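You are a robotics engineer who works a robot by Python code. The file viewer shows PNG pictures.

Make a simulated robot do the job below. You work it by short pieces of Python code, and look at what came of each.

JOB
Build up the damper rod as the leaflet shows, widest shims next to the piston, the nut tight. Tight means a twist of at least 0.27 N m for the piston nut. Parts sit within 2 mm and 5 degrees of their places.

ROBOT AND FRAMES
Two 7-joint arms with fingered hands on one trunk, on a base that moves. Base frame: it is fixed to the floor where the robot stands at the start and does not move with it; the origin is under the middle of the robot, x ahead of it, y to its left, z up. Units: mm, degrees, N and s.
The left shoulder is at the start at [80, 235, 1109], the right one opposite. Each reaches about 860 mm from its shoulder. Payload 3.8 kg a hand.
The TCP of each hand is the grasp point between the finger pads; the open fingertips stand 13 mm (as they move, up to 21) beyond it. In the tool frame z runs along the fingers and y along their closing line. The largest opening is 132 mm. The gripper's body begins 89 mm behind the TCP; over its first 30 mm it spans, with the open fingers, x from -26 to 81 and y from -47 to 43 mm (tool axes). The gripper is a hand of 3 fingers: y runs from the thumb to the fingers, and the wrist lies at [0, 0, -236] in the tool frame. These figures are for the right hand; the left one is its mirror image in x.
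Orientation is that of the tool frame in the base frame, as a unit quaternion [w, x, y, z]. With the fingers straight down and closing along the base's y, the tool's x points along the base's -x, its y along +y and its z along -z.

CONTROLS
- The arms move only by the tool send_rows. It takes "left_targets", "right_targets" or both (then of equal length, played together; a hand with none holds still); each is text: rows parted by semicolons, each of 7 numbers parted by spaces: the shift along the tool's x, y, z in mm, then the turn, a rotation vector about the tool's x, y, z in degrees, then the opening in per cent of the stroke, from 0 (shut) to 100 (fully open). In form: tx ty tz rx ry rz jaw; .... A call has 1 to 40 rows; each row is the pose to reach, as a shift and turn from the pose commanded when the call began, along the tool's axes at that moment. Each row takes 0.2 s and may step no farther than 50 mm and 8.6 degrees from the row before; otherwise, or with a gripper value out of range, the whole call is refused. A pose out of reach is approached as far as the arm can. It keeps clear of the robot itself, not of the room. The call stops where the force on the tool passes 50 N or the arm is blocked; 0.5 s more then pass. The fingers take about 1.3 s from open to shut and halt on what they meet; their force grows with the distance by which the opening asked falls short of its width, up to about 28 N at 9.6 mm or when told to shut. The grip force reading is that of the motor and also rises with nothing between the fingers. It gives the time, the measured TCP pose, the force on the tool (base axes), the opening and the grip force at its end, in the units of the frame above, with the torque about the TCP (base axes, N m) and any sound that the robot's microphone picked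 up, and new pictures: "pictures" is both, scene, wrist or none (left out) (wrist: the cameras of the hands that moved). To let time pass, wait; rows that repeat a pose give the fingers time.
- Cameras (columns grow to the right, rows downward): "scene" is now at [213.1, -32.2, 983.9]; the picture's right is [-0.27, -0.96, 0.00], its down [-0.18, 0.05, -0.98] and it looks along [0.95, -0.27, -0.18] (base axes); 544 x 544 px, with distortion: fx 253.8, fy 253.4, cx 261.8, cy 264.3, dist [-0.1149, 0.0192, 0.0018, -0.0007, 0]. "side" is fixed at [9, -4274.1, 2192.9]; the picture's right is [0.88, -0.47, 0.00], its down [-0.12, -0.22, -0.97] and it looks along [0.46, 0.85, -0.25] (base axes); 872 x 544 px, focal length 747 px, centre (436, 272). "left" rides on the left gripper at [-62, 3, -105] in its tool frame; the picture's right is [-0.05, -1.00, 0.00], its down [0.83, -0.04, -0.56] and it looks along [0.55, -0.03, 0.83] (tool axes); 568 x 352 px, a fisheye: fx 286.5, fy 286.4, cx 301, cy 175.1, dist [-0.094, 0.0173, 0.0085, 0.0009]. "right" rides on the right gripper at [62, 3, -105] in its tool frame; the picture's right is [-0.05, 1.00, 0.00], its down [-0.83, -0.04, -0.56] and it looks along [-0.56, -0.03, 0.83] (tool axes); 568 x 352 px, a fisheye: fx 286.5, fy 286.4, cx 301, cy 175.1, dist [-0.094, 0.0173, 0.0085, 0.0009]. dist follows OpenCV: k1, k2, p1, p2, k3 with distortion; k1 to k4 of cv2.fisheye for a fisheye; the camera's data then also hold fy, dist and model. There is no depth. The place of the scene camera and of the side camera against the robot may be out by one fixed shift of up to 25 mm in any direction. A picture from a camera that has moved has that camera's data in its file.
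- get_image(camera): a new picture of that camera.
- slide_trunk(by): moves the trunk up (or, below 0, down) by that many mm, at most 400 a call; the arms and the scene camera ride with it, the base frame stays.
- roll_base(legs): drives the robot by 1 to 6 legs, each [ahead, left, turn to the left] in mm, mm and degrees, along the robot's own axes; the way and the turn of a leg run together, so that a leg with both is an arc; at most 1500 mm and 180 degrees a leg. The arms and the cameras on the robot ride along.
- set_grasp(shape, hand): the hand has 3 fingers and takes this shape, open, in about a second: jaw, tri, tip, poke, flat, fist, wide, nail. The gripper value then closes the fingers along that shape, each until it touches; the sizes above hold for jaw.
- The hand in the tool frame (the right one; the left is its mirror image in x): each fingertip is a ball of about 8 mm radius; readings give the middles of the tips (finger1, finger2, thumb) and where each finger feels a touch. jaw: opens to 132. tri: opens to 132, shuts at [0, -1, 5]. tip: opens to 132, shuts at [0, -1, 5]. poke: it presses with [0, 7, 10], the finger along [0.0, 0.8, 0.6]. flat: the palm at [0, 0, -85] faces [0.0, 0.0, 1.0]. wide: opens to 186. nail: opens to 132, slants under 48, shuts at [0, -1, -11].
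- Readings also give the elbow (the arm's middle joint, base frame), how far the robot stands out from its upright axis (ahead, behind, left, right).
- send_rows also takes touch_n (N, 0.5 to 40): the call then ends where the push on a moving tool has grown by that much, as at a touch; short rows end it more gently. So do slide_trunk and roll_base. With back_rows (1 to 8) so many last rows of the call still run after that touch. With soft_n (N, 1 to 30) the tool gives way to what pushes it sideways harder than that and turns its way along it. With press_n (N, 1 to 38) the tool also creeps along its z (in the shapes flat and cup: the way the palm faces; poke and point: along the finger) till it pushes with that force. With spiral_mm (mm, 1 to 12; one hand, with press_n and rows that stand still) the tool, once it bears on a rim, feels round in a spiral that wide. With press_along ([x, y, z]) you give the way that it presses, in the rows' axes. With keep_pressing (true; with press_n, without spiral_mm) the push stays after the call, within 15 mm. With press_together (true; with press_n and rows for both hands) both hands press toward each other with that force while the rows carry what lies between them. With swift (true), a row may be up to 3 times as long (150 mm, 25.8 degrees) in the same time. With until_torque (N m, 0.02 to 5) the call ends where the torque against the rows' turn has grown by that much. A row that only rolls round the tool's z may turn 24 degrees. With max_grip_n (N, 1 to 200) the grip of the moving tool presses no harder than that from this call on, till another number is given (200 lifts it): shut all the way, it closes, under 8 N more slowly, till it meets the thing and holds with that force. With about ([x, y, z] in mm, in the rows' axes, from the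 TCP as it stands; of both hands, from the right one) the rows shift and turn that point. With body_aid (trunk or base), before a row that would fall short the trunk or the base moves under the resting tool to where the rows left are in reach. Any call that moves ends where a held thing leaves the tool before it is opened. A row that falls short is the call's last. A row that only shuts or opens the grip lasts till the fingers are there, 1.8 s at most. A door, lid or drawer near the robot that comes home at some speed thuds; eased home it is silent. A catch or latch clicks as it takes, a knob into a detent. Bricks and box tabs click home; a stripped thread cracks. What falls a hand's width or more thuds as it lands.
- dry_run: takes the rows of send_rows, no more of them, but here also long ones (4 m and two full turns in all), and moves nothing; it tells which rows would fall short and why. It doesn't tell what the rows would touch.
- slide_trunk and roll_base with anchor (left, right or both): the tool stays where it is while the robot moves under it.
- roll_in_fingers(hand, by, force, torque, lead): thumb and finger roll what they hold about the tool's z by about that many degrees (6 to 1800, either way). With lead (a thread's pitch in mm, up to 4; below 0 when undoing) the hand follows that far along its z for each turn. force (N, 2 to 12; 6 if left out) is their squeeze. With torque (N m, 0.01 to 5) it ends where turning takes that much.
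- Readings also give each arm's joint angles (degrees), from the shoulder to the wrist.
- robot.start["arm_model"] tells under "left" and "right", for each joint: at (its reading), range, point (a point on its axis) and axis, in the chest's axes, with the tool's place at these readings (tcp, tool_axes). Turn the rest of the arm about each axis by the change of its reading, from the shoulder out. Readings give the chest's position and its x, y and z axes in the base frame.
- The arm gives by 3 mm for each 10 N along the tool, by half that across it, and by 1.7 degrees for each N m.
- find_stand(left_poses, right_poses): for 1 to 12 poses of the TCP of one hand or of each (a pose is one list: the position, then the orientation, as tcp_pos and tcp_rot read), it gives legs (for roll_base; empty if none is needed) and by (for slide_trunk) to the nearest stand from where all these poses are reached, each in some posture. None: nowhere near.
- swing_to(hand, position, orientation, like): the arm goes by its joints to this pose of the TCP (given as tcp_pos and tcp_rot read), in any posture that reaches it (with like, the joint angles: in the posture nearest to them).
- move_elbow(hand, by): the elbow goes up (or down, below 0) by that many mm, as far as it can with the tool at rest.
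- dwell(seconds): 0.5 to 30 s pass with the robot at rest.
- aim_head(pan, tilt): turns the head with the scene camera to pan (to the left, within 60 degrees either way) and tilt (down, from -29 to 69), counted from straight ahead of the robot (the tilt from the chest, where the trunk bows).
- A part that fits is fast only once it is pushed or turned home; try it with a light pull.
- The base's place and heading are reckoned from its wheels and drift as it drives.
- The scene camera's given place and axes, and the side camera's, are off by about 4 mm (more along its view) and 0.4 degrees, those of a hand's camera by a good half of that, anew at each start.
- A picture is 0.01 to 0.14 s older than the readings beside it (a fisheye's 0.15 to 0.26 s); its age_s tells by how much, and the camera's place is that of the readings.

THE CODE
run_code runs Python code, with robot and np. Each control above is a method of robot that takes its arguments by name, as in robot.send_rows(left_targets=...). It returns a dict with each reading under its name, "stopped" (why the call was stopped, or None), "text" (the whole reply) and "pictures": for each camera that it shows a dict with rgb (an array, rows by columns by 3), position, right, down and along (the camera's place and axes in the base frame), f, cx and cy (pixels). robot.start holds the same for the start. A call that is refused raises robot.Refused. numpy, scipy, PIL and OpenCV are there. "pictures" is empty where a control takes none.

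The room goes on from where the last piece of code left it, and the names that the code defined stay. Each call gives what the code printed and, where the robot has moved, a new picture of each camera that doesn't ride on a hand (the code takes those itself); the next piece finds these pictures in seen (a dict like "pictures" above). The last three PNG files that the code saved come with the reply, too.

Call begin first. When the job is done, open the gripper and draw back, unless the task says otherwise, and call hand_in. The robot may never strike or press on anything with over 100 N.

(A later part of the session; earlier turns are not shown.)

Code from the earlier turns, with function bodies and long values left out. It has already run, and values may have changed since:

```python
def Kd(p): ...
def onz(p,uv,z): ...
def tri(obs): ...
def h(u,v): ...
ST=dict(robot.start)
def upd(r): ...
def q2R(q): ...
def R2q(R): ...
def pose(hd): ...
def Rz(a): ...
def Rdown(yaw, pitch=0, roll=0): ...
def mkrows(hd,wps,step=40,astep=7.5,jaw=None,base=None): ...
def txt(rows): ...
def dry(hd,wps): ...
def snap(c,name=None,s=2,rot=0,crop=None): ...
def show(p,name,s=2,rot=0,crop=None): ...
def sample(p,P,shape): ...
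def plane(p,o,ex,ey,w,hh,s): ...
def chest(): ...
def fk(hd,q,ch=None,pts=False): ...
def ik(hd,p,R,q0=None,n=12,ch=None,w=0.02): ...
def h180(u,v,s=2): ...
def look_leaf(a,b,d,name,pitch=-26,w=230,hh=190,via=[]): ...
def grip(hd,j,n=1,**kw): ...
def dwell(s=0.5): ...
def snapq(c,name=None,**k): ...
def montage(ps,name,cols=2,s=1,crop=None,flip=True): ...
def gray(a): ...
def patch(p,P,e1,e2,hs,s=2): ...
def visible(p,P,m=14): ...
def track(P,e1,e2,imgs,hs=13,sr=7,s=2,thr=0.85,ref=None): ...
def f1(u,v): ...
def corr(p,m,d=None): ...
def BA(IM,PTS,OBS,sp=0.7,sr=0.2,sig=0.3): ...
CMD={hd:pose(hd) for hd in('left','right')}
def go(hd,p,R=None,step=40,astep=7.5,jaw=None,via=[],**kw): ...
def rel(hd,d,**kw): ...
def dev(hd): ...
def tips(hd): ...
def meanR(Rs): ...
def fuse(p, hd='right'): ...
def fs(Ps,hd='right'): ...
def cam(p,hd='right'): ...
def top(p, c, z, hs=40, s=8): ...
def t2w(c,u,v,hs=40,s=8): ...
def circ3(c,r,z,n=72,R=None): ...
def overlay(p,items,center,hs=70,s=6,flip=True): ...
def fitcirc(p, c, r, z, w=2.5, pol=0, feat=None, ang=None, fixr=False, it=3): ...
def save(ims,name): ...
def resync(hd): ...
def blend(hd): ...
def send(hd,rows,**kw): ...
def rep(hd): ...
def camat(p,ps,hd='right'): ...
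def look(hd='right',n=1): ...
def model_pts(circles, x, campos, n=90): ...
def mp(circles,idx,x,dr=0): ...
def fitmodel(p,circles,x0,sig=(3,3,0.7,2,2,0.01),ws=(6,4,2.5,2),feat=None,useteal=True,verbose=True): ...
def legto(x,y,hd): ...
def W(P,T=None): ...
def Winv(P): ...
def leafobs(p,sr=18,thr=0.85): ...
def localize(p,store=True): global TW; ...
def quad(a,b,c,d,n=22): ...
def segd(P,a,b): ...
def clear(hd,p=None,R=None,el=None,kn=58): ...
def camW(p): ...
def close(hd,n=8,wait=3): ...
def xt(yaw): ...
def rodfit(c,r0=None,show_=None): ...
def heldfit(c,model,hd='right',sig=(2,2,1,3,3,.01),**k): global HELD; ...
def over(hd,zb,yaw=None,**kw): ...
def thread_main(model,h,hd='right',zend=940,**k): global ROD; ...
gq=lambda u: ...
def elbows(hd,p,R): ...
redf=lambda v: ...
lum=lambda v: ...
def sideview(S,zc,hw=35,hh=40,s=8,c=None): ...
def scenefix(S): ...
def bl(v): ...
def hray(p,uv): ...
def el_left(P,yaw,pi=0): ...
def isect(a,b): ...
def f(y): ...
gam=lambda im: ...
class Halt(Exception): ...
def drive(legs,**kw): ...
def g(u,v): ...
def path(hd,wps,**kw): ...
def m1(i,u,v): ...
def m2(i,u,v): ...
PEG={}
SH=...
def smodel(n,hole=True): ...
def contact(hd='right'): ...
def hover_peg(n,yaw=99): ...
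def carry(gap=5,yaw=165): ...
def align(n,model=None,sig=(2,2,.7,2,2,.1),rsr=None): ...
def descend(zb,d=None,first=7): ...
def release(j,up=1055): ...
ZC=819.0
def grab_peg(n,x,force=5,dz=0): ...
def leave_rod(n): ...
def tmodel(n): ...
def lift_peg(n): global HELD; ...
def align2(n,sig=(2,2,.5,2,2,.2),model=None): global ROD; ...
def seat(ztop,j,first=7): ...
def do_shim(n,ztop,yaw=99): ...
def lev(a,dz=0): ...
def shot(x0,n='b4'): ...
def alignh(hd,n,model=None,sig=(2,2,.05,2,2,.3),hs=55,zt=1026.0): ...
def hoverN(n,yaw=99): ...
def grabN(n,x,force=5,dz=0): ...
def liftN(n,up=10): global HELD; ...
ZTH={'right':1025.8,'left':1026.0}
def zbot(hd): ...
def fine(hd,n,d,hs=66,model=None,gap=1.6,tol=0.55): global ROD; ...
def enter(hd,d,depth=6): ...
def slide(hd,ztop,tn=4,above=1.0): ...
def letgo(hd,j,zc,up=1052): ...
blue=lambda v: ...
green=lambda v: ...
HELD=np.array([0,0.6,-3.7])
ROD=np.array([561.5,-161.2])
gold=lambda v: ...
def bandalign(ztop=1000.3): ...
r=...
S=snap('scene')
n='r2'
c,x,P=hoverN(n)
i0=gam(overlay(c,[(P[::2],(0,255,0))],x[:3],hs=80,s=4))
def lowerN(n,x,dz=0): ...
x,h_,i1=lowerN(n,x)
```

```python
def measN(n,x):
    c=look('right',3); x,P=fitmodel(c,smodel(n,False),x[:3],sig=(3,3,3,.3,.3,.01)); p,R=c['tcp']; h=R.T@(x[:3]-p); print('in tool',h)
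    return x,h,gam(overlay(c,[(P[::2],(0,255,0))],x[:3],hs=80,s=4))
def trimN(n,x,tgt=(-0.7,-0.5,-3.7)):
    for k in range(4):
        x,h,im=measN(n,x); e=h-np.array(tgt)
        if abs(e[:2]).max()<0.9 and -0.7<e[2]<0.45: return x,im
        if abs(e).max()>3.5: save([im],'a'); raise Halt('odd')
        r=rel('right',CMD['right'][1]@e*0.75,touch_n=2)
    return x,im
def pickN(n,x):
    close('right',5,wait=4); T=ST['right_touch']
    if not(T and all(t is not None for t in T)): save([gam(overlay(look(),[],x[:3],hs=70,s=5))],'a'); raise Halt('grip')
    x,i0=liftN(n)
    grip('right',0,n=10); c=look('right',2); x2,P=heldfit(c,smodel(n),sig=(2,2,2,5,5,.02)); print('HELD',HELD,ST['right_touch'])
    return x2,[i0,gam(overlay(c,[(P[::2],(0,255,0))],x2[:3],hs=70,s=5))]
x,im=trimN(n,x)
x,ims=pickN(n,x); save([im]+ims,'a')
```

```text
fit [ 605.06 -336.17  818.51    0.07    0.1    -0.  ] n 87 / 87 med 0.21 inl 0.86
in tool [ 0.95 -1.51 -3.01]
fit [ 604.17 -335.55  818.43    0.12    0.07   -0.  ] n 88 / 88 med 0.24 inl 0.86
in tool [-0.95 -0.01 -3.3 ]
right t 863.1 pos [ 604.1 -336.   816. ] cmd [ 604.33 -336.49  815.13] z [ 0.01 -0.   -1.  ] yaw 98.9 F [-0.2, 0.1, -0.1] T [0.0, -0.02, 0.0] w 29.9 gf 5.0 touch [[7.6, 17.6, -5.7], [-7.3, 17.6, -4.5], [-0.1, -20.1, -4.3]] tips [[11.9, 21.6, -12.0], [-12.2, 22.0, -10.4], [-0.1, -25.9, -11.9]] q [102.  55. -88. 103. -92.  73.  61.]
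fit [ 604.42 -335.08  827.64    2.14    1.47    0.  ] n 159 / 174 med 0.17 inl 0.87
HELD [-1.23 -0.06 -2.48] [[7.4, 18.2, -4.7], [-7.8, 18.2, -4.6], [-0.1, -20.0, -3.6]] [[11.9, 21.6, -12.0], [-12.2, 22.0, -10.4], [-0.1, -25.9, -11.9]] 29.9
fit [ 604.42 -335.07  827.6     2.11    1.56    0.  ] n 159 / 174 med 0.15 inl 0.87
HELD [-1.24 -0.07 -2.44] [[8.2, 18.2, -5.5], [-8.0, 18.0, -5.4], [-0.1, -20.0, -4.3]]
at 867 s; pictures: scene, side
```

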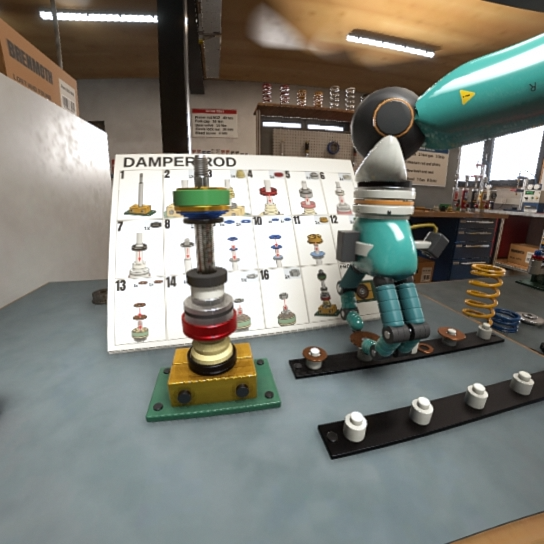

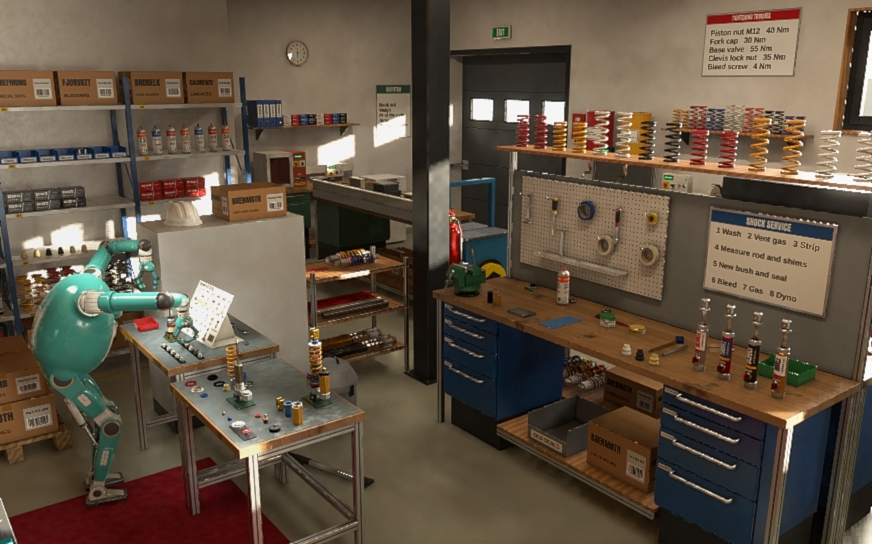

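```python
def fine(hd,n,hs=66,model=None,gap=1.6,nmin=2,sig=(2,2,.05,2,2,.08)):
    global ROD
    d,rr,ims=alignh(hd,n,hs=hs,zt=ZTH[hd],model=model,sig=sig)
    if np.linalg.norm(rr-ROD)>3.5 or np.linalg.norm(d)>3.5: save(ims,'a'); raise Halt('odd fit')
    pos=np.zeros(2); Ts=[]; mv=d
    for k in range(5):
        r=rel(hd,[mv[0],mv[1],ZTH[hd]+gap-zbot(hd)],step=0.9,touch_n=2); pos=pos+mv
        if r['stopped']: raise Halt('touch while aligning')
        d,rr,ims=alignh(hd,n,hs=hs,zt=ZTH[hd],model=model,sig=sig)
        if np.linalg.norm(rr-ROD)>3.5 or np.linalg.norm(d)>3: save(ims,'a'); raise Halt('odd fit')
        ROD=0.5*(ROD+rr); Ts.append(pos+d); mv=np.mean(Ts,0)-pos
        if k+1>=nmin and np.linalg.norm(d)<0.9: return mv,ims
    save(ims,'a'); raise Halt('no convergence')
ROD=np.array([561.2,-161.0]); HELD=np.array([-0.5,-0.1,-3.7])
carry(2.5,yaw=165)
mv,ims=fine('right',n); print(mv); save(ims,'a')
```

```text
fit [ 560.67 -160.91 1029.27   -0.27   -0.02    0.08] n 160 / 180 med 0.34 inl 0.60
fit [ 560.09 -161.42 1025.8    -0.     -0.     -0.01] n 90 / 90 med 0.16 inl 1.00
offset [-0.58 -0.51] part is right of rod by -0.38 gap 3.4680229496359516 HELD [-1.07  0.01 -3.7 ] touch [[7.5, 18.0, -5.1], [-9.2, 18.6, -5.5], [0.1, -19.9, -3.8]] F [0.1, -1.1, -0.7]
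fit [ 560.36 -161.47 1027.4     0.81    0.32    0.  ] n 159 / 180 med 0.23 inl 0.67
fit [ 560.78 -161.03 1025.8     0.     -0.      0.03] n 90 / 90 med 0.11 inl 0.99
offset [0.42 0.44] part is right of rod by 0.35 gap 1.6021092375744956 HELD [-1.   -0.04 -3.7 ] touch [[8.1, 17.8, -4.2], [-7.7, 18.0, -4.1], [0.4, -19.8, -3.8]] F [0.0, -0.6, -0.6]
fit [ 560.81 -160.71 1027.34    0.44    0.28    0.07] n 159 / 180 med 0.28 inl 0.67
fit [ 561.15 -161.33 1025.8     0.      0.      0.02] n 90 / 90 med 0.13 inl 0.98
offset [ 0.34 -0.62] part is right of rod by -0.67 gap 1.5414017669604618 HELD [-0.92 -0.12 -3.7 ] touch [[7.5, 17.8, -4.5], [-8.4, 17.4, -2.9], [-0.1, -20.1, -4.1]] F [-0.6, -0.2, -0.8]
[ 0.17 -0.31]
at 876 s; pictures: scene, side, a.png
```

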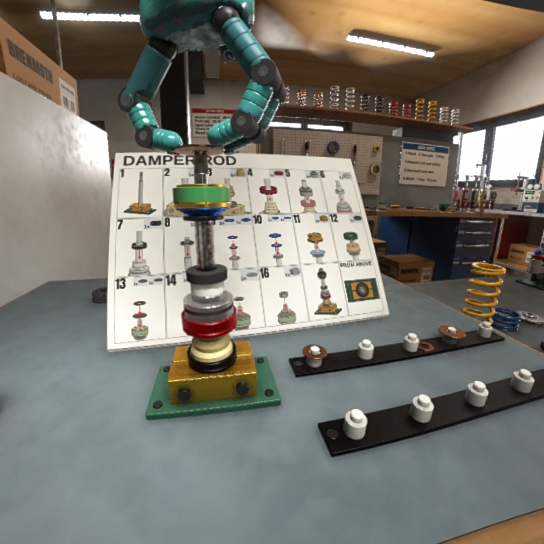

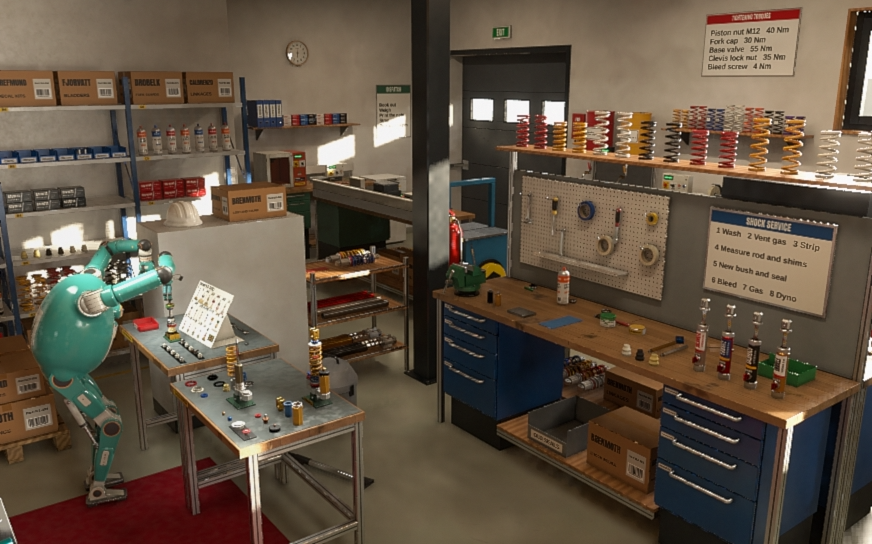

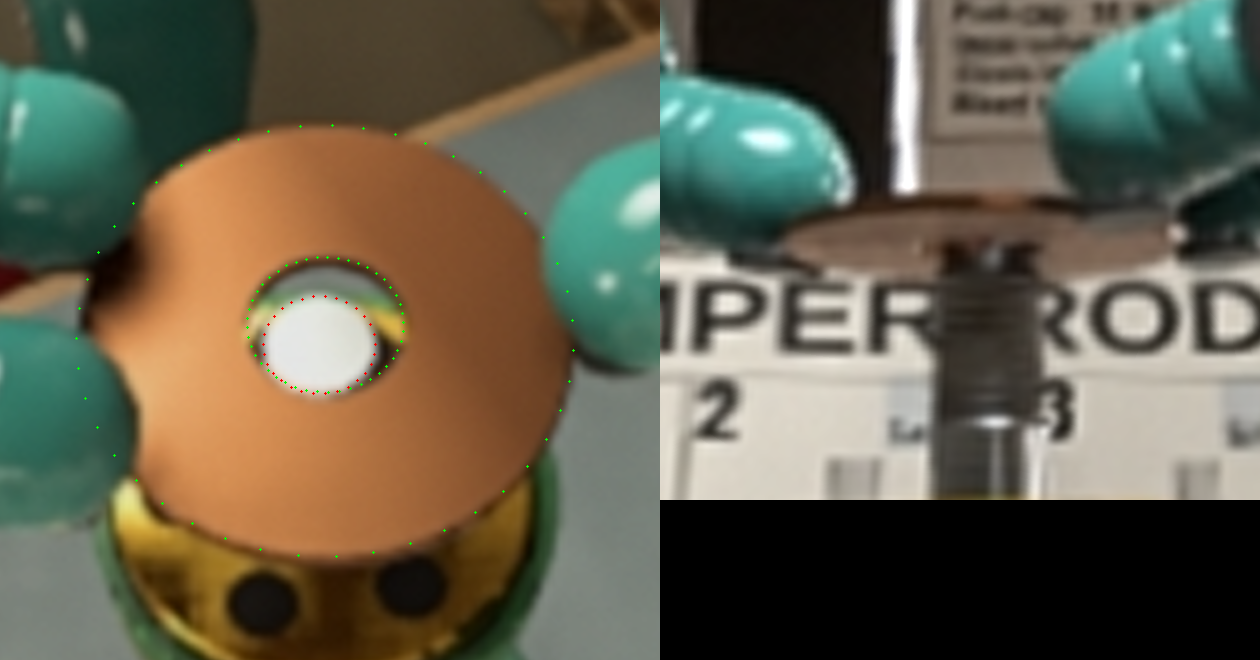

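```python
def finish(n,mv,ztop,hd='right'):
    r,ims=enter(hd,mv/0.7); save(ims,'a')
    T=ST[hd+'_touch']
    if r['stopped'] or not(T and all(t is not None for t in T)): raise Halt('check entry')
    ok=slide(hd,ztop,above=1.0)
    if ok: save(letgo(hd,min(50,2*SH[n][0]+9)/1.32,ztop),'b')
    else: save([sideview(snap('scene'),zbot(hd),30,25,10)[0]],'b'); raise Halt('slide')
finish(n,mv,1000.8)
```

```text
right t 878.3 pos [ 561.9 -160.6 1015.2] cmd [ 561.85 -161.24 1015.95] z [ 0. -0. -1.] yaw 164.8 F [0.7, -0.1, 0.4] T [0.04, 0.04, 0.0] w 28.8 gf 5.4 touch [[7.2, 18.2, -4.3], [-7.7, 18.2, -3.8], [0.3, -20.0, -3.6]] tips [[11.9, 21.6, -12.0], [-12.2, 22.0, -10.4], [-0.1, -25.9, -11.9]] q [124.  35. -76.  92. -73.  92.   9.]
STOPPED: stopped in row 10 (right hand): the force on the tool changed by as much as was asked; the commanded pose now lies on the row's line, as far along as 
right t 881.3 pos [ 561.5 -160.9 1005.1] cmd [ 561.5 -160.9 1005.1] z [ 0. -0. -1.] yaw 164.9 F [0.7, -0.2, 0.4] T [0.03, 0.0, -0.02] w 29.4 gf 5.6 touch [[7.9, 17.8, -4.0], [-8.3, 17.6, -4.2], [0.0, -19.9, -4.3]] tips [[11.9, 21.6, -12.0], [-12.2, 22.0, -10.4], [-0.1, -25.9, -11.9]] q [124.  35. -76.  93. -74.  91.  10.]
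STOPPED: stopped in row 3 (right hand): the force on the tool changed by as much as was asked; the commanded pose now lies on the row's line, as far along as t
right t 882.7 pos [ 561.4 -161.  1004.8] cmd [ 561.4 -161.  1004.8] z [ 0. -0. -1.] yaw 164.9 F [-0.5, -0.5, 0.4] T [0.01, 0.02, -0.01] w 28.9 gf 5.4 touch [[7.8, 17.6, -3.0], [-8.5, 18.7, -4.3], [0.0, -21.1, -4.3]] tips [[11.9, 21.6, -12.0], [-12.2, 22.0, -10.4], [-0.1, -25.9, -11.9]] q [124.  35. -76.  93. -74.  91.  10.]
right t 884.4 pos [ 561.3 -160.9  998.6] cmd [ 561.31 -160.99  998.35] z [ 0. -0. -1.] yaw 164.9 F [0.7, -0.7, 0.9] T [-0.01, 0.0, 0.01] w 28.9 gf 4.9 touch [[8.1, 17.6, -3.6], [-8.2, 18.3, -4.4], [-0.5, -19.9, -4.7]] tips [[11.9, 21.6, -12.0], [-12.2, 22.0, -10.4], [-0.1, -25.9, -11.9]] q [123.  35. -76.  93. -75.  91.  10.]
at 888 s; pictures: scene, side, a.png, b.png
```

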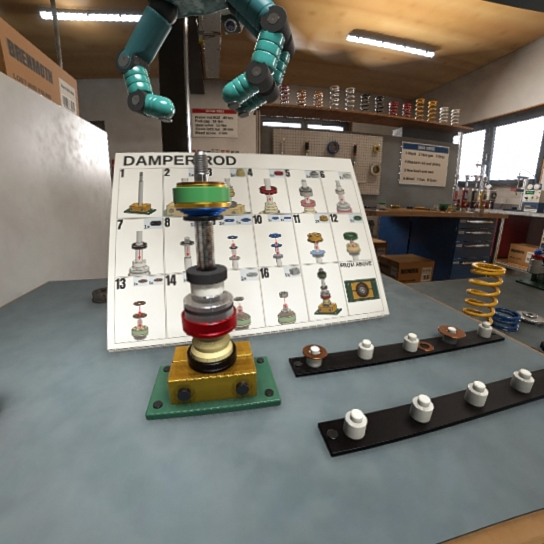

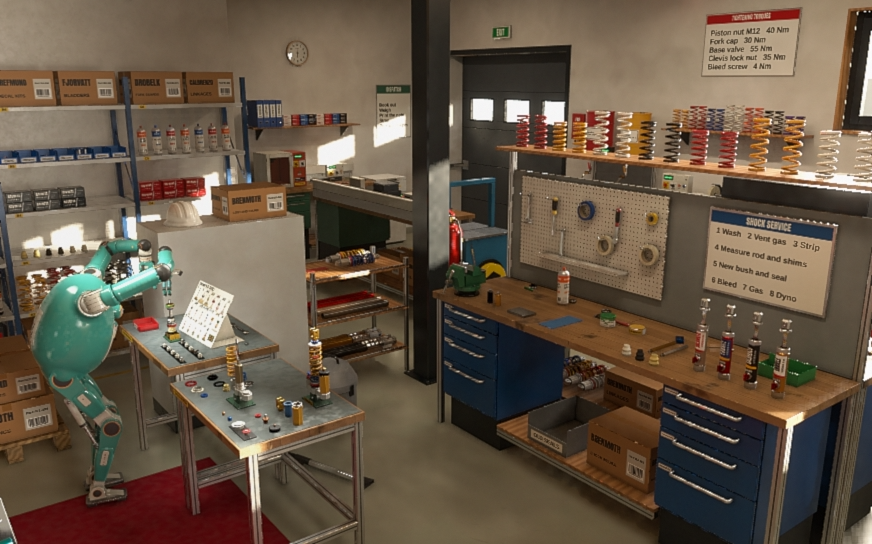

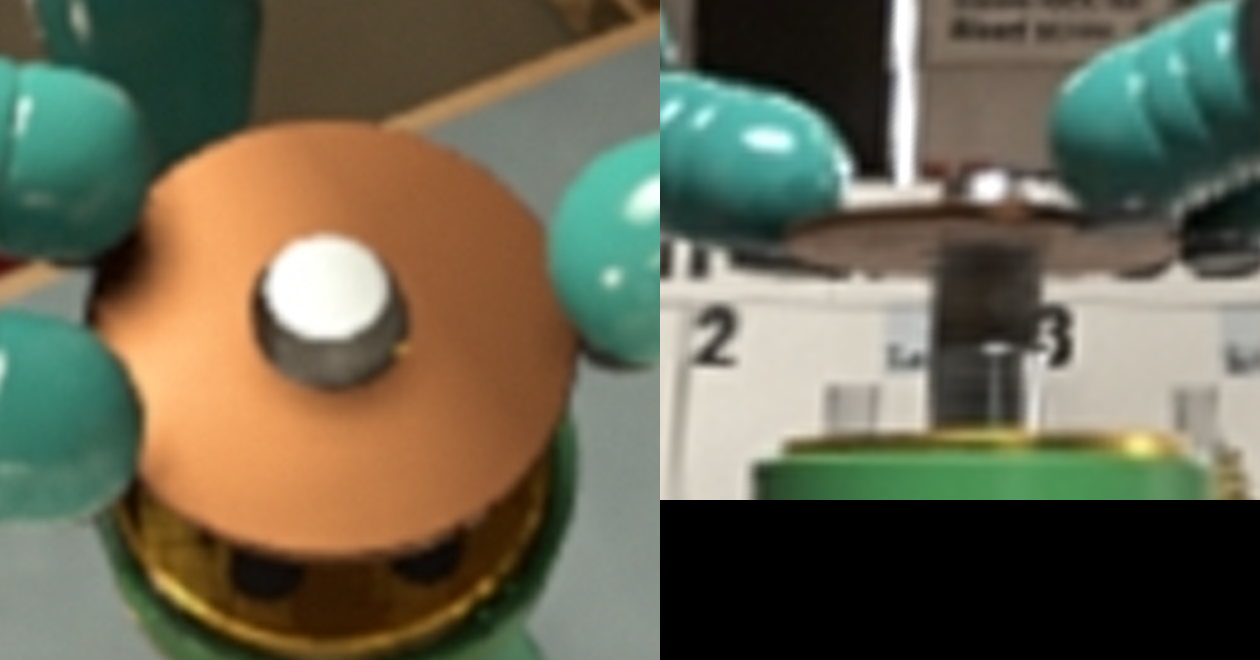

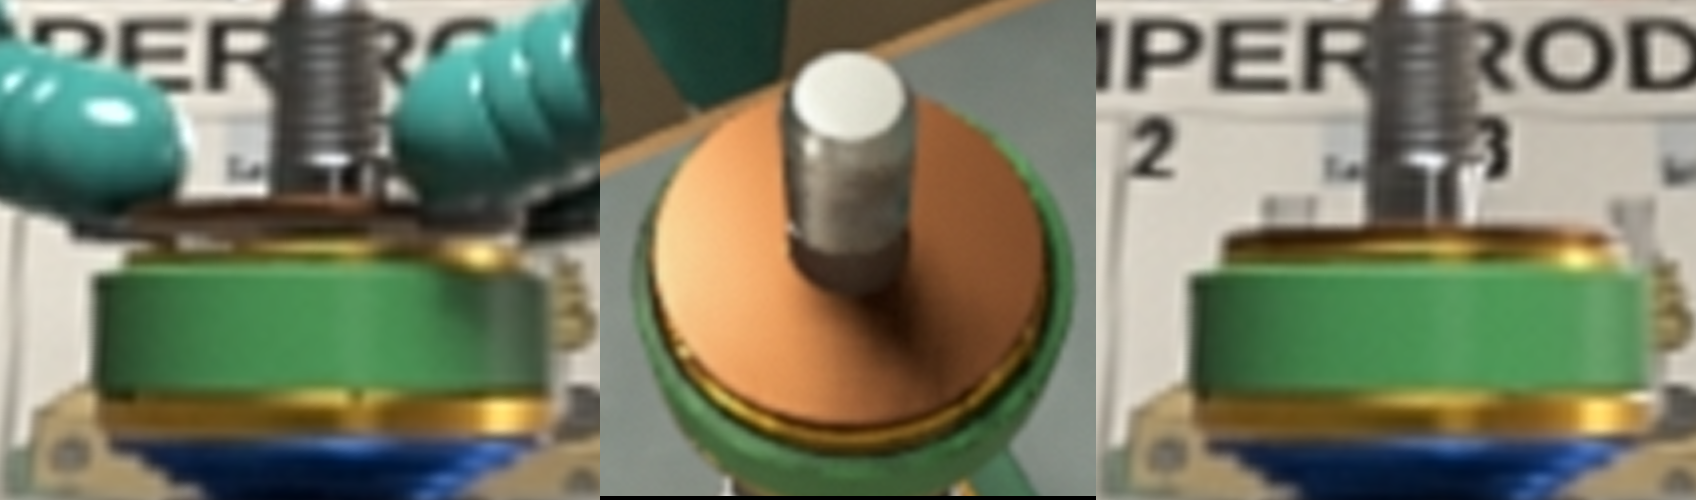

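```python
def fetch(n):
    leave_rod(n)
    c,x,P=hoverN(n); i0=gam(overlay(c,[(P[::2],(0,255,0))],x[:3],hs=80,s=4))
    if np.linalg.norm(x[:2]-PEG[n])>5: save([i0],'a'); raise Halt('peg')
    x,h_,i1=lowerN(n,x)
    x,im=trimN(n,x); save([i0,im],'a')
    x,ims=pickN(n,x); save(ims,'b')
    return x
n='r4'; x=fetch(n)
```

```text
fit [ 625.32 -466.69  818.99    0.14    0.05   -0.1 ] n 87 / 87 med 0.24 inl 0.89
right t 896.0 pos [ 626.2 -466.1  815.9] cmd [ 625.1  -466.63  815.34] z [ 0. -0. -1.] yaw 99.2 F [-0.5, 0.3, 0.4] T [-0.02, 0.03, 0.02] w 42.0 gf 0.0 touch None tips [[12.9, 28.5, -11.1], [-12.0, 28.5, -10.4], [0.1, -30.2, -12.0]] q [ 99.  71. -90. 101. -88.  70.  42.]
fit [ 625.08 -466.8   818.99    0.1     0.07   -0.15] n 87 / 87 med 0.19 inl 0.87
in tool [ 0.17  0.06 -3.65]
fit [ 625.02 -466.21  818.04    0.1     0.07   -0.  ] n 87 / 87 med 0.19 inl 0.87
in tool [-0.42  0.02 -2.71]
fit [ 625.77 -466.27  818.21    0.07    0.07    0.  ] n 87 / 87 med 0.19 inl 0.91
in tool [-0.23 -1.07 -3.65]
right t 900.8 pos [ 624.7 -465.7  814.8] cmd [ 624.74 -466.69  814.56] z [ 0. -0. -1.] yaw 99.2 F [0.4, -1.5, 1.4] T [0.01, -0.01, 0.02] w 22.6 gf 3.2 touch [[8.5, 13.2, -5.2], [-7.4, 14.2, -4.8], [0.8, -17.9, -4.1]] tips [[11.6, 18.5, -10.8], [-11.3, 18.3, -11.5], [0.1, -23.4, -12.2]] q [ 99.  71. -90. 102. -88.  70.  42.]
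fit [ 625.38 -465.75  826.97    2.84    2.53   -0.01] n 153 / 173 med 0.22 inl 0.73
HELD [-0.92 -1.   -1.99] [[8.0, 14.2, -5.0], [-7.9, 14.8, -6.1], [1.7, -18.4, -3.3]] [[11.6, 18.5, -10.8], [-11.3, 18.3, -11.5], [0.1, -23.4, -12.2]] 22.5
fit [ 625.4  -465.96  827.14    4.52    1.87   -0.  ] n 149 / 173 med 0.20 inl 0.76
HELD [-0.7  -0.99 -2.15] [[8.2, 14.2, -3.9], [-8.0, 14.0, -4.5], [2.3, -17.8, -4.1]]
at 905 s; pictures: scene, side, a.png, b.png
```

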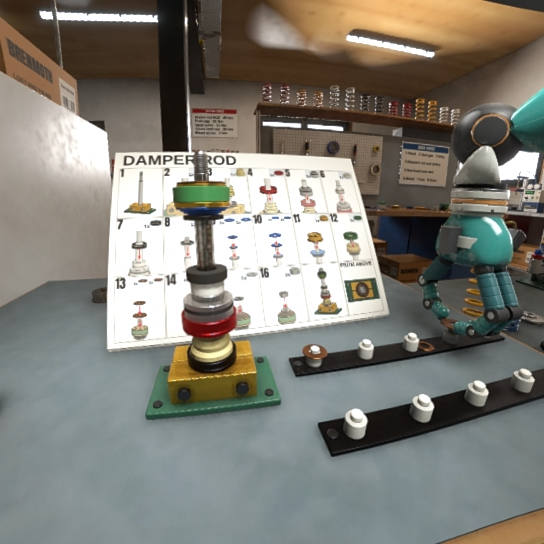

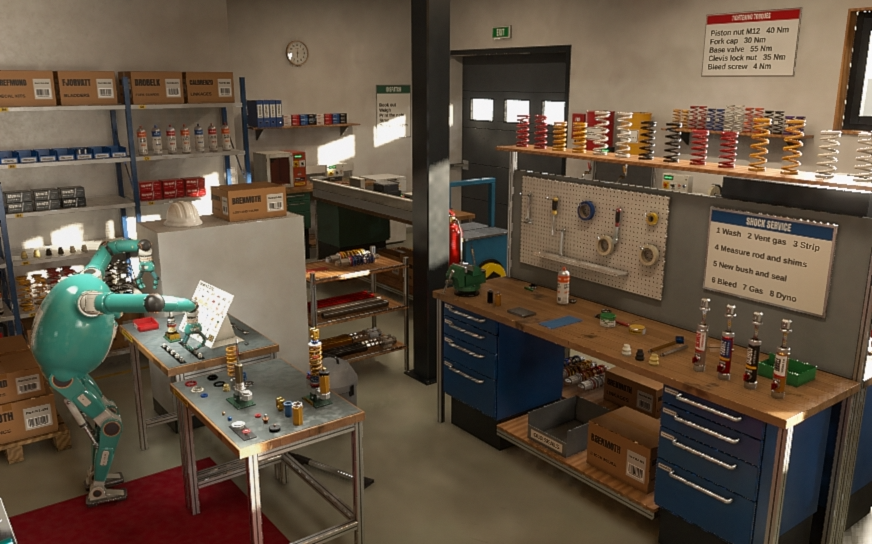

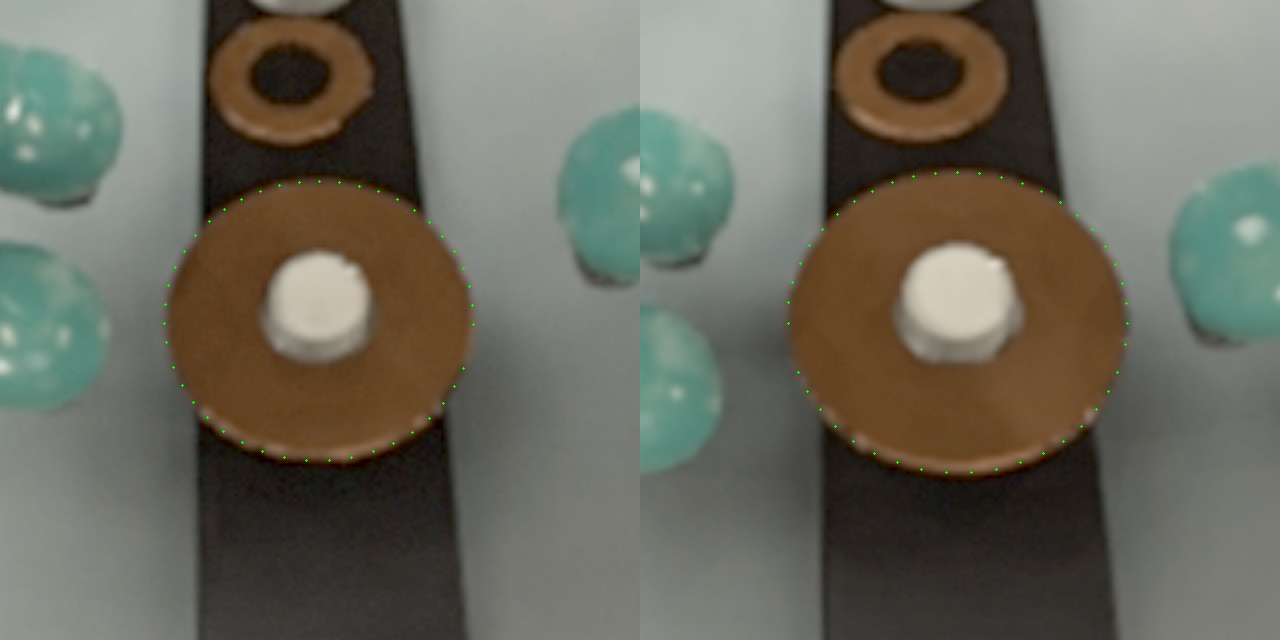

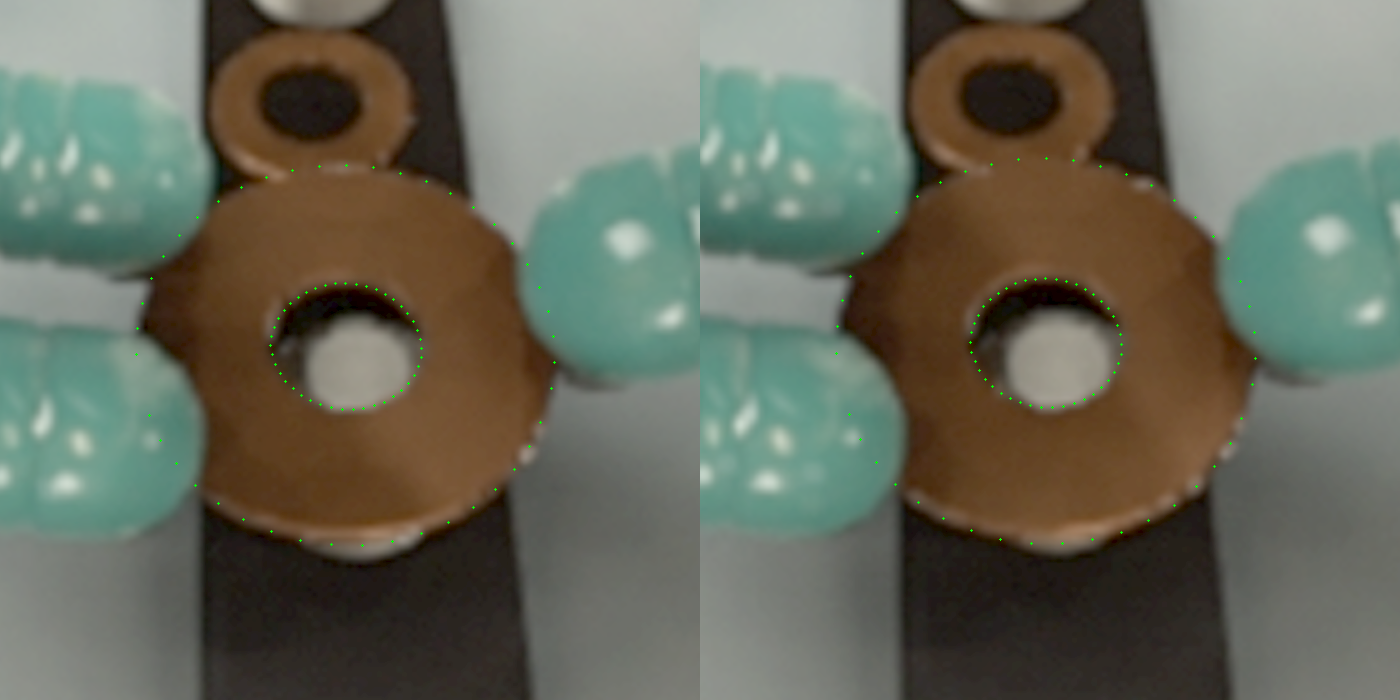

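```python
HELD=np.array([0,-1.0,-3.6])
carry(2.5,yaw=165)
mv,ims=fine('right',n); print(mv); save(ims,'a')
```

```text
fit [ 561.22 -160.92 1029.94    0.92    0.95    0.12] n 154 / 180 med 0.20 inl 0.77
fit [ 560.48 -161.04 1025.8    -0.     -0.     -0.01] n 90 / 90 med 0.12 inl 1.00
offset [-0.73 -0.13] part is right of rod by 0.02 gap 4.135349277461728 HELD [-0.54 -1.   -3.6 ] touch [[8.3, 14.1, -4.3], [-7.6, 14.0, -5.2], [1.7, -17.1, -3.7]] F [-0.1, 0.1, 0.6]
fit [ 560.97 -161.33 1027.58    1.5     0.95    0.03] n 153 / 180 med 0.23 inl 0.66
fit [ 561.36 -160.28 1025.8     0.     -0.     -0.01] n 90 / 90 med 0.15 inl 0.98
offset [0.39 1.05] part is right of rod by 0.95 gap 1.7770157935503903 HELD [-0.6 -0.8 -3.6] touch [[8.6, 13.9, -3.9], [-7.7, 13.5, -5.1], [2.6, -16.6, -3.5]] F [1.3, 0.7, -0.4]
fit [ 561.2  -160.27 1027.48    0.73    0.88    0.08] n 155 / 180 med 0.28 inl 0.75
fit [ 561.64 -160.45 1025.8    -0.     -0.     -0.02] n 90 / 90 med 0.12 inl 1.00
offset [ 0.44 -0.18] part is right of rod by -0.27 gap 1.6845891886857771 HELD [-0.6  -0.99 -3.61] touch [[7.7, 14.1, -4.2], [-8.0, 14.1, -5.0], [1.0, -16.9, -3.5]] F [-0.4, -0.6, -0.2]
[ 0.22 -0.09]
at 914 s; pictures: scene, side, a.png
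```

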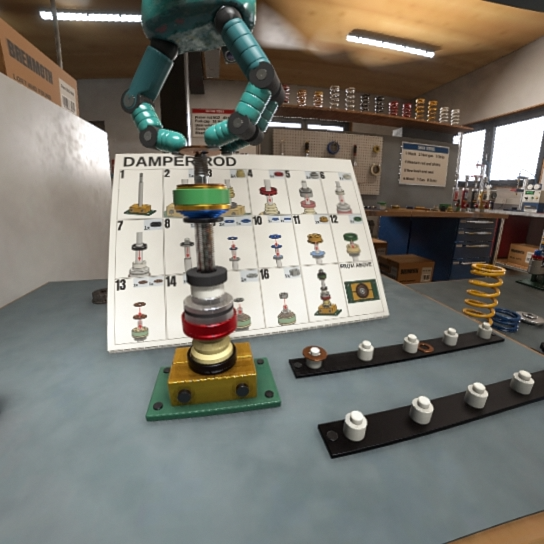

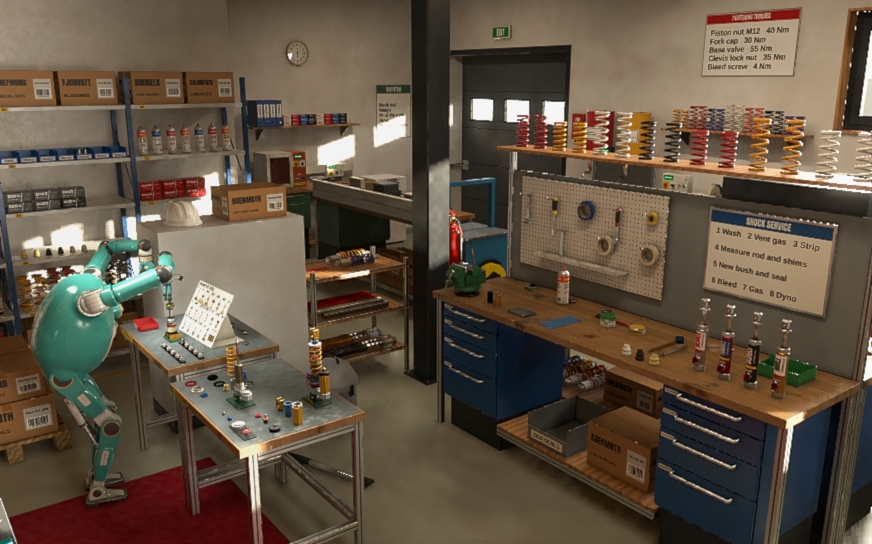

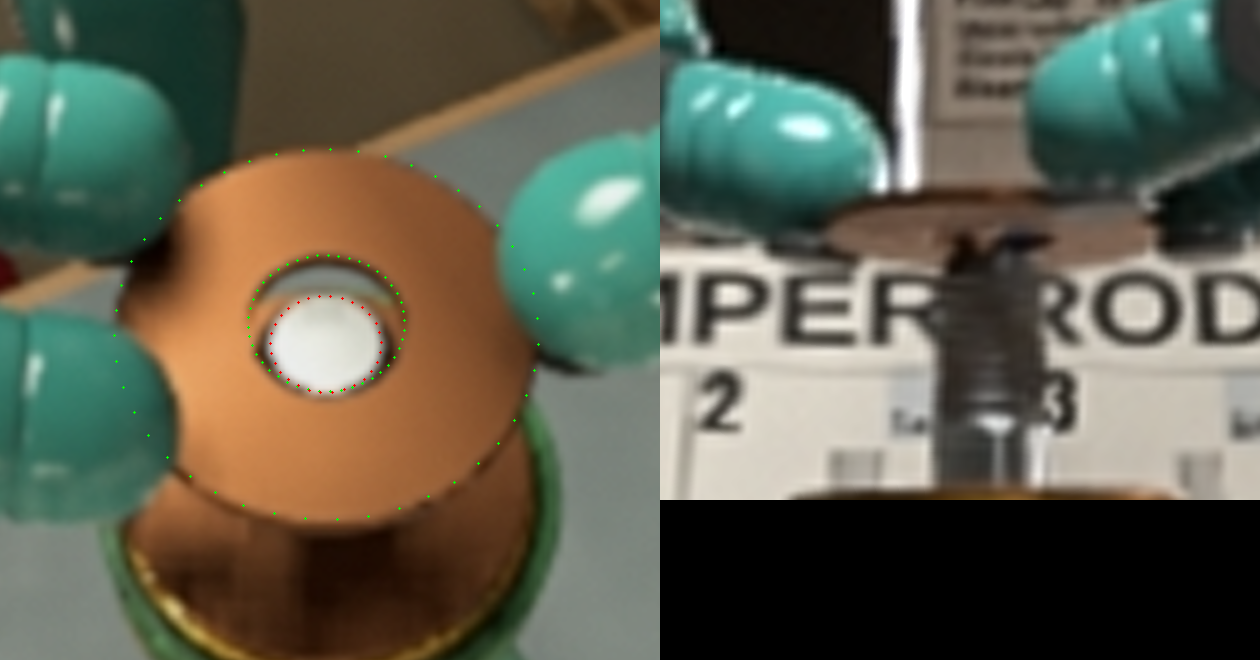

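```python
finish(n,mv,1001.7)
```

```text
STOPPED: stopped in row 11 (right hand): the force on the tool changed by as much as was asked; the commanded pose now lies on the row's line, as far along as 
right t 917.5 pos [ 561.4 -162.4 1016.3] cmd [ 561.4 -162.4 1016.3] z [-0. -0. -1.] yaw 164.6 F [-0.4, 0.1, -0.9] T [-0.03, 0.02, 0.03] w 21.1 gf 4.8 touch [[7.7, 14.5, -4.4], [-8.5, 14.5, -4.5], [0.1, -18.2, -4.1]] tips [[11.3, 18.1, -10.5], [-11.3, 18.6, -10.4], [0.1, -23.4, -12.2]] q [125.  35. -76.  92. -72.  91.   9.]
Traceback (most recent call last):
  File "code151", line 1, in <module>
    finish(n,mv,1001.7)
    ~~~~~~^^^^^^^^^^^^^
  File "code148", line 4, in finish
    if r['stopped'] or not(T and all(t is not None for t in T)): raise Halt('check entry')
                                                                 ^^^^^^^^^^^^^^^^^^^^^^^^^
Halt: check entry
at 918 s; pictures: scene, side, a.png
```

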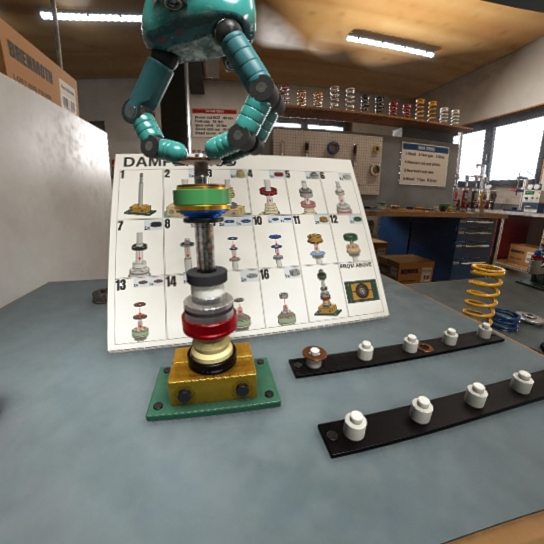

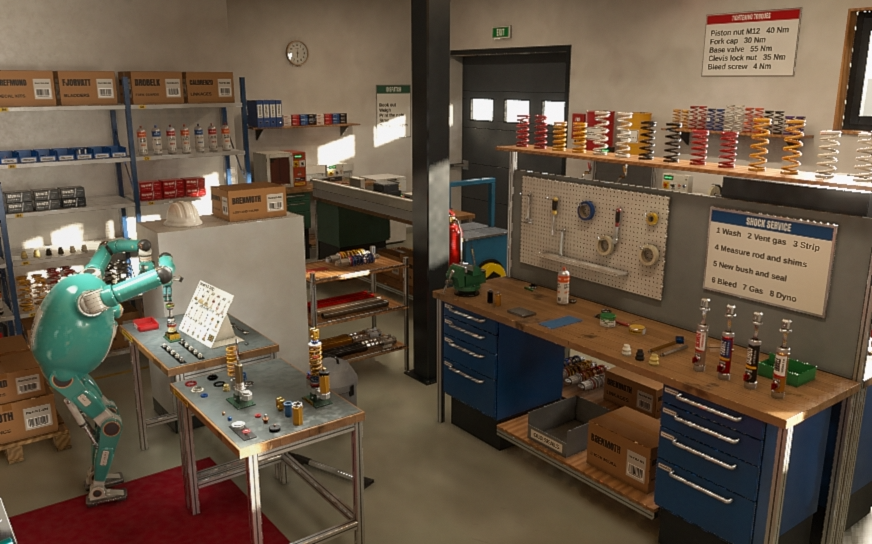

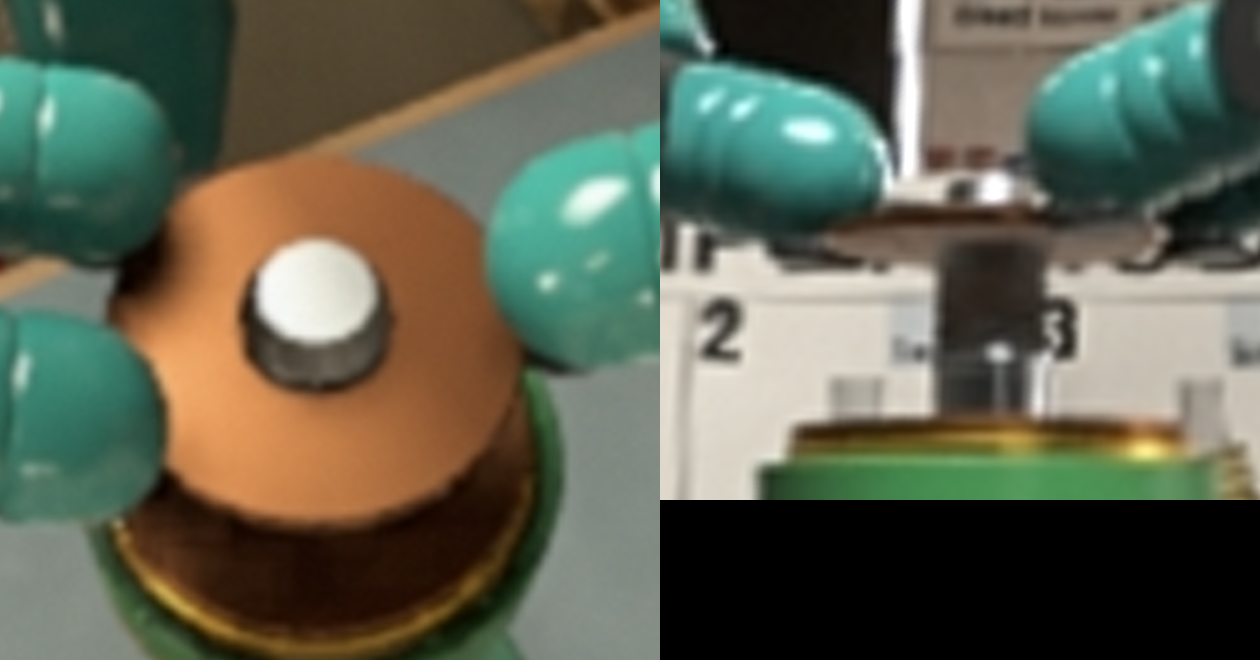

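```python
ok=slide('right',1001.7,above=1.0)
if ok: save(letgo('right',43/1.32,1002),'b')
else: save([sideview(snap('scene'),zbot('right'),30,25,10)[0]],'b')
```

```text
right t 920.9 pos [ 562.6 -161.5 1000.5] cmd [ 562.   -161.95  999.8 ] z [-0. -0. -1.] yaw 164.6 F [-0.6, -0.5, 0.7] T [0.0, 0.03, 0.0] w 21.6 gf 3.3 touch [[8.0, 14.8, -3.5], [-7.7, 14.2, -3.7], [1.0, -17.7, -4.4]] tips [[11.3, 18.1, -10.5], [-11.7, 18.2, -10.9], [0.1, -23.4, -12.2]] q [123.  35. -77.  93. -74.  90.  10.]
at 925 s; pictures: scene, side, b.png
```

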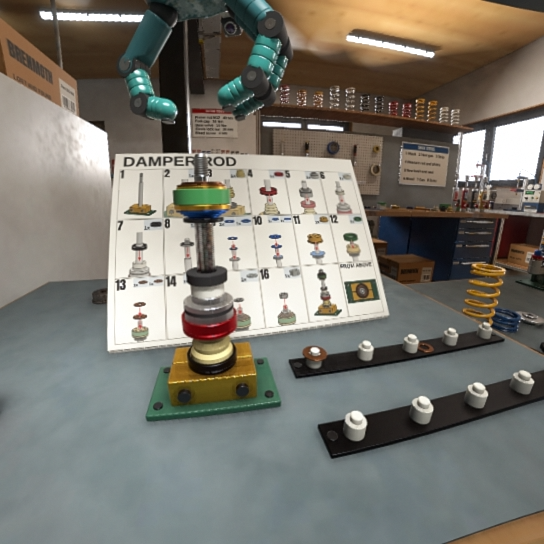

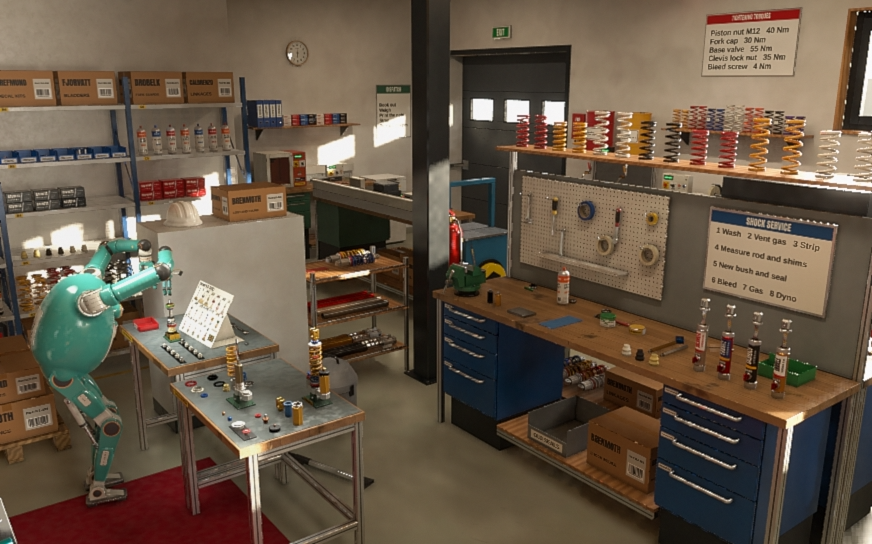

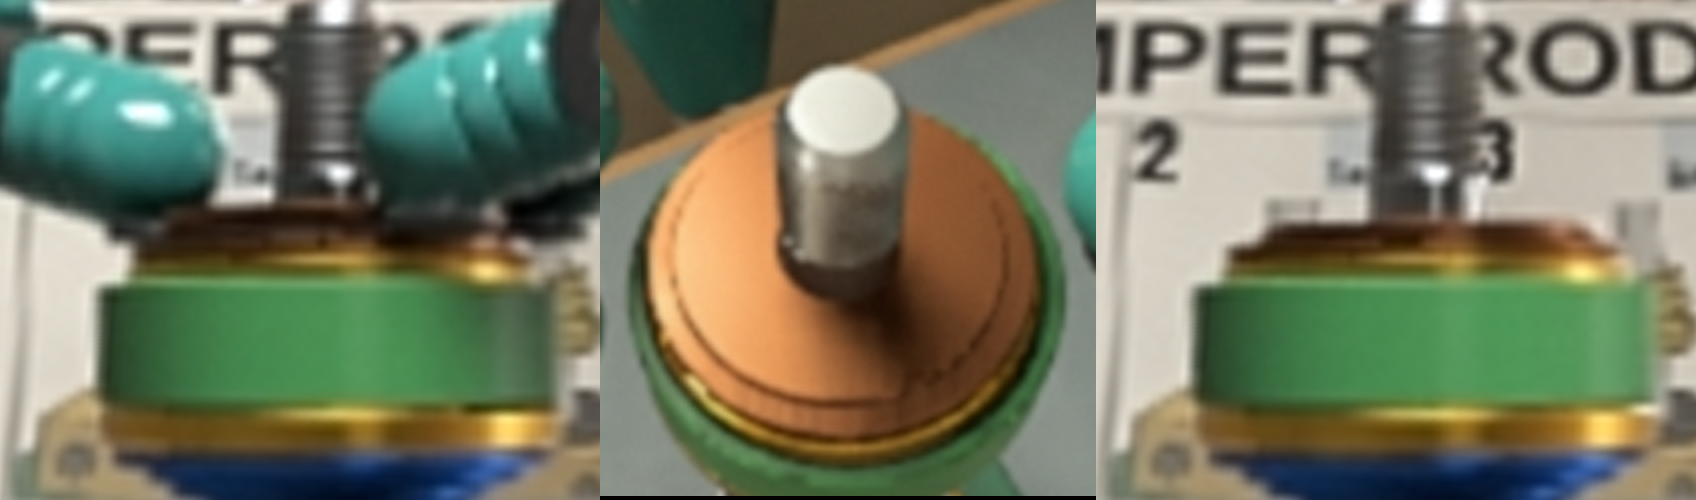

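```python
def measN(n,x):
    c=look('right',3); x,P=fitmodel(c,smodel(n,False),[*x[:3],0,0,-0.1],sig=(3,3,3,.3,.3,.01)); p,R=c['tcp']; h=R.T@(x[:3]-p)
    h[2]=0.5*(h[2]+(p[2]-ZC)); print('in tool',h)
    return x,h,gam(overlay(c,[(P[::2],(0,255,0))],x[:3],hs=80,s=4))
def trimN(n,x,tgt=(-0.3,-0.6,-3.8)):
    for k in range(4):
        x,h,im=measN(n,x); e=h-np.array(tgt)
        if abs(e[:2]).max()<0.9 and -0.7<e[2]<0.45: return x,im
        if abs(e).max()>3.5: save([im],'a'); raise Halt('odd')
        r=rel('right',CMD['right'][1]@e*0.7,touch_n=2)
    return x,im
n='r1'; x=fetch(n)
```

```text
fit [ 593.99 -270.1   819.03    0.07   -0.01    0.2 ] n 86 / 86 med 0.22 inl 0.73
right t 931.6 pos [ 594.7 -270.4  813.9] cmd [ 593.74 -270.23  814.94] z [-0.01 -0.   -1.  ] yaw 99.2 F [0.2, -0.3, -0.2] T [-0.01, 0.01, -0.02] w 36.2 gf 0.1 touch None tips [[12.5, 26.7, -11.0], [-12.3, 25.9, -10.2], [0.5, -26.6, -12.2]] q [108.  46. -93. 100. -89.  71.  68.]
fit [ 594.11 -269.68  819.02    0.16    0.04    0.23] n 88 / 88 med 0.27 inl 0.67
in tool [-0.47 -0.45 -4.08]
fit [ 594.12 -271.17  821.2     0.12    0.03   -0.1 ] n 88 / 88 med 0.24 inl 0.73
in tool [ 1.01 -0.21 -5.16]
fit [ 594.28 -270.99  821.08    0.05    0.02   -0.1 ] n 88 / 88 med 0.28 inl 0.68
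in tool [-0.05 -0.39 -4.21]
right t 936.1 pos [ 595.2 -270.8  815.8] cmd [ 593.88 -271.11  815.83] z [-0. -0. -1.] yaw 99.2 F [0.3, 0.4, 0.9] T [0.01, -0.02, -0.03] w 16.4 gf 4.9 touch [[7.4, 11.2, -4.9], [-8.4, 9.9, -4.2], [1.5, -14.0, -4.4]] tips [[11.8, 16.3, -11.0], [-11.7, 14.9, -10.8], [-0.1, -20.2, -12.4]] q [108.  46. -93. 101. -89.  71.  68.]
fit [ 594.15 -270.33  828.14   -0.7     2.3     0.01] n 148 / 176 med 0.26 inl 0.82
HELD [-0.7  -0.51 -2.25] [[7.5, 11.1, -4.6], [-8.0, 9.4, -5.4], [0.3, -13.9, -4.5]] [[11.8, 16.3, -11.0], [-11.7, 14.9, -10.8], [0.6, -20.5, -11.1]] 15.9
fit [ 594.03 -270.17  827.75    0.83    1.12    0.01] n 151 / 176 med 0.21 inl 0.79
HELD [-0.88 -0.42 -1.87] [[7.1, 10.3, -4.7], [-7.8, 11.0, -2.9], [2.2, -13.7, -4.2]]
at 940 s; pictures: scene, side, a.png, b.png
```

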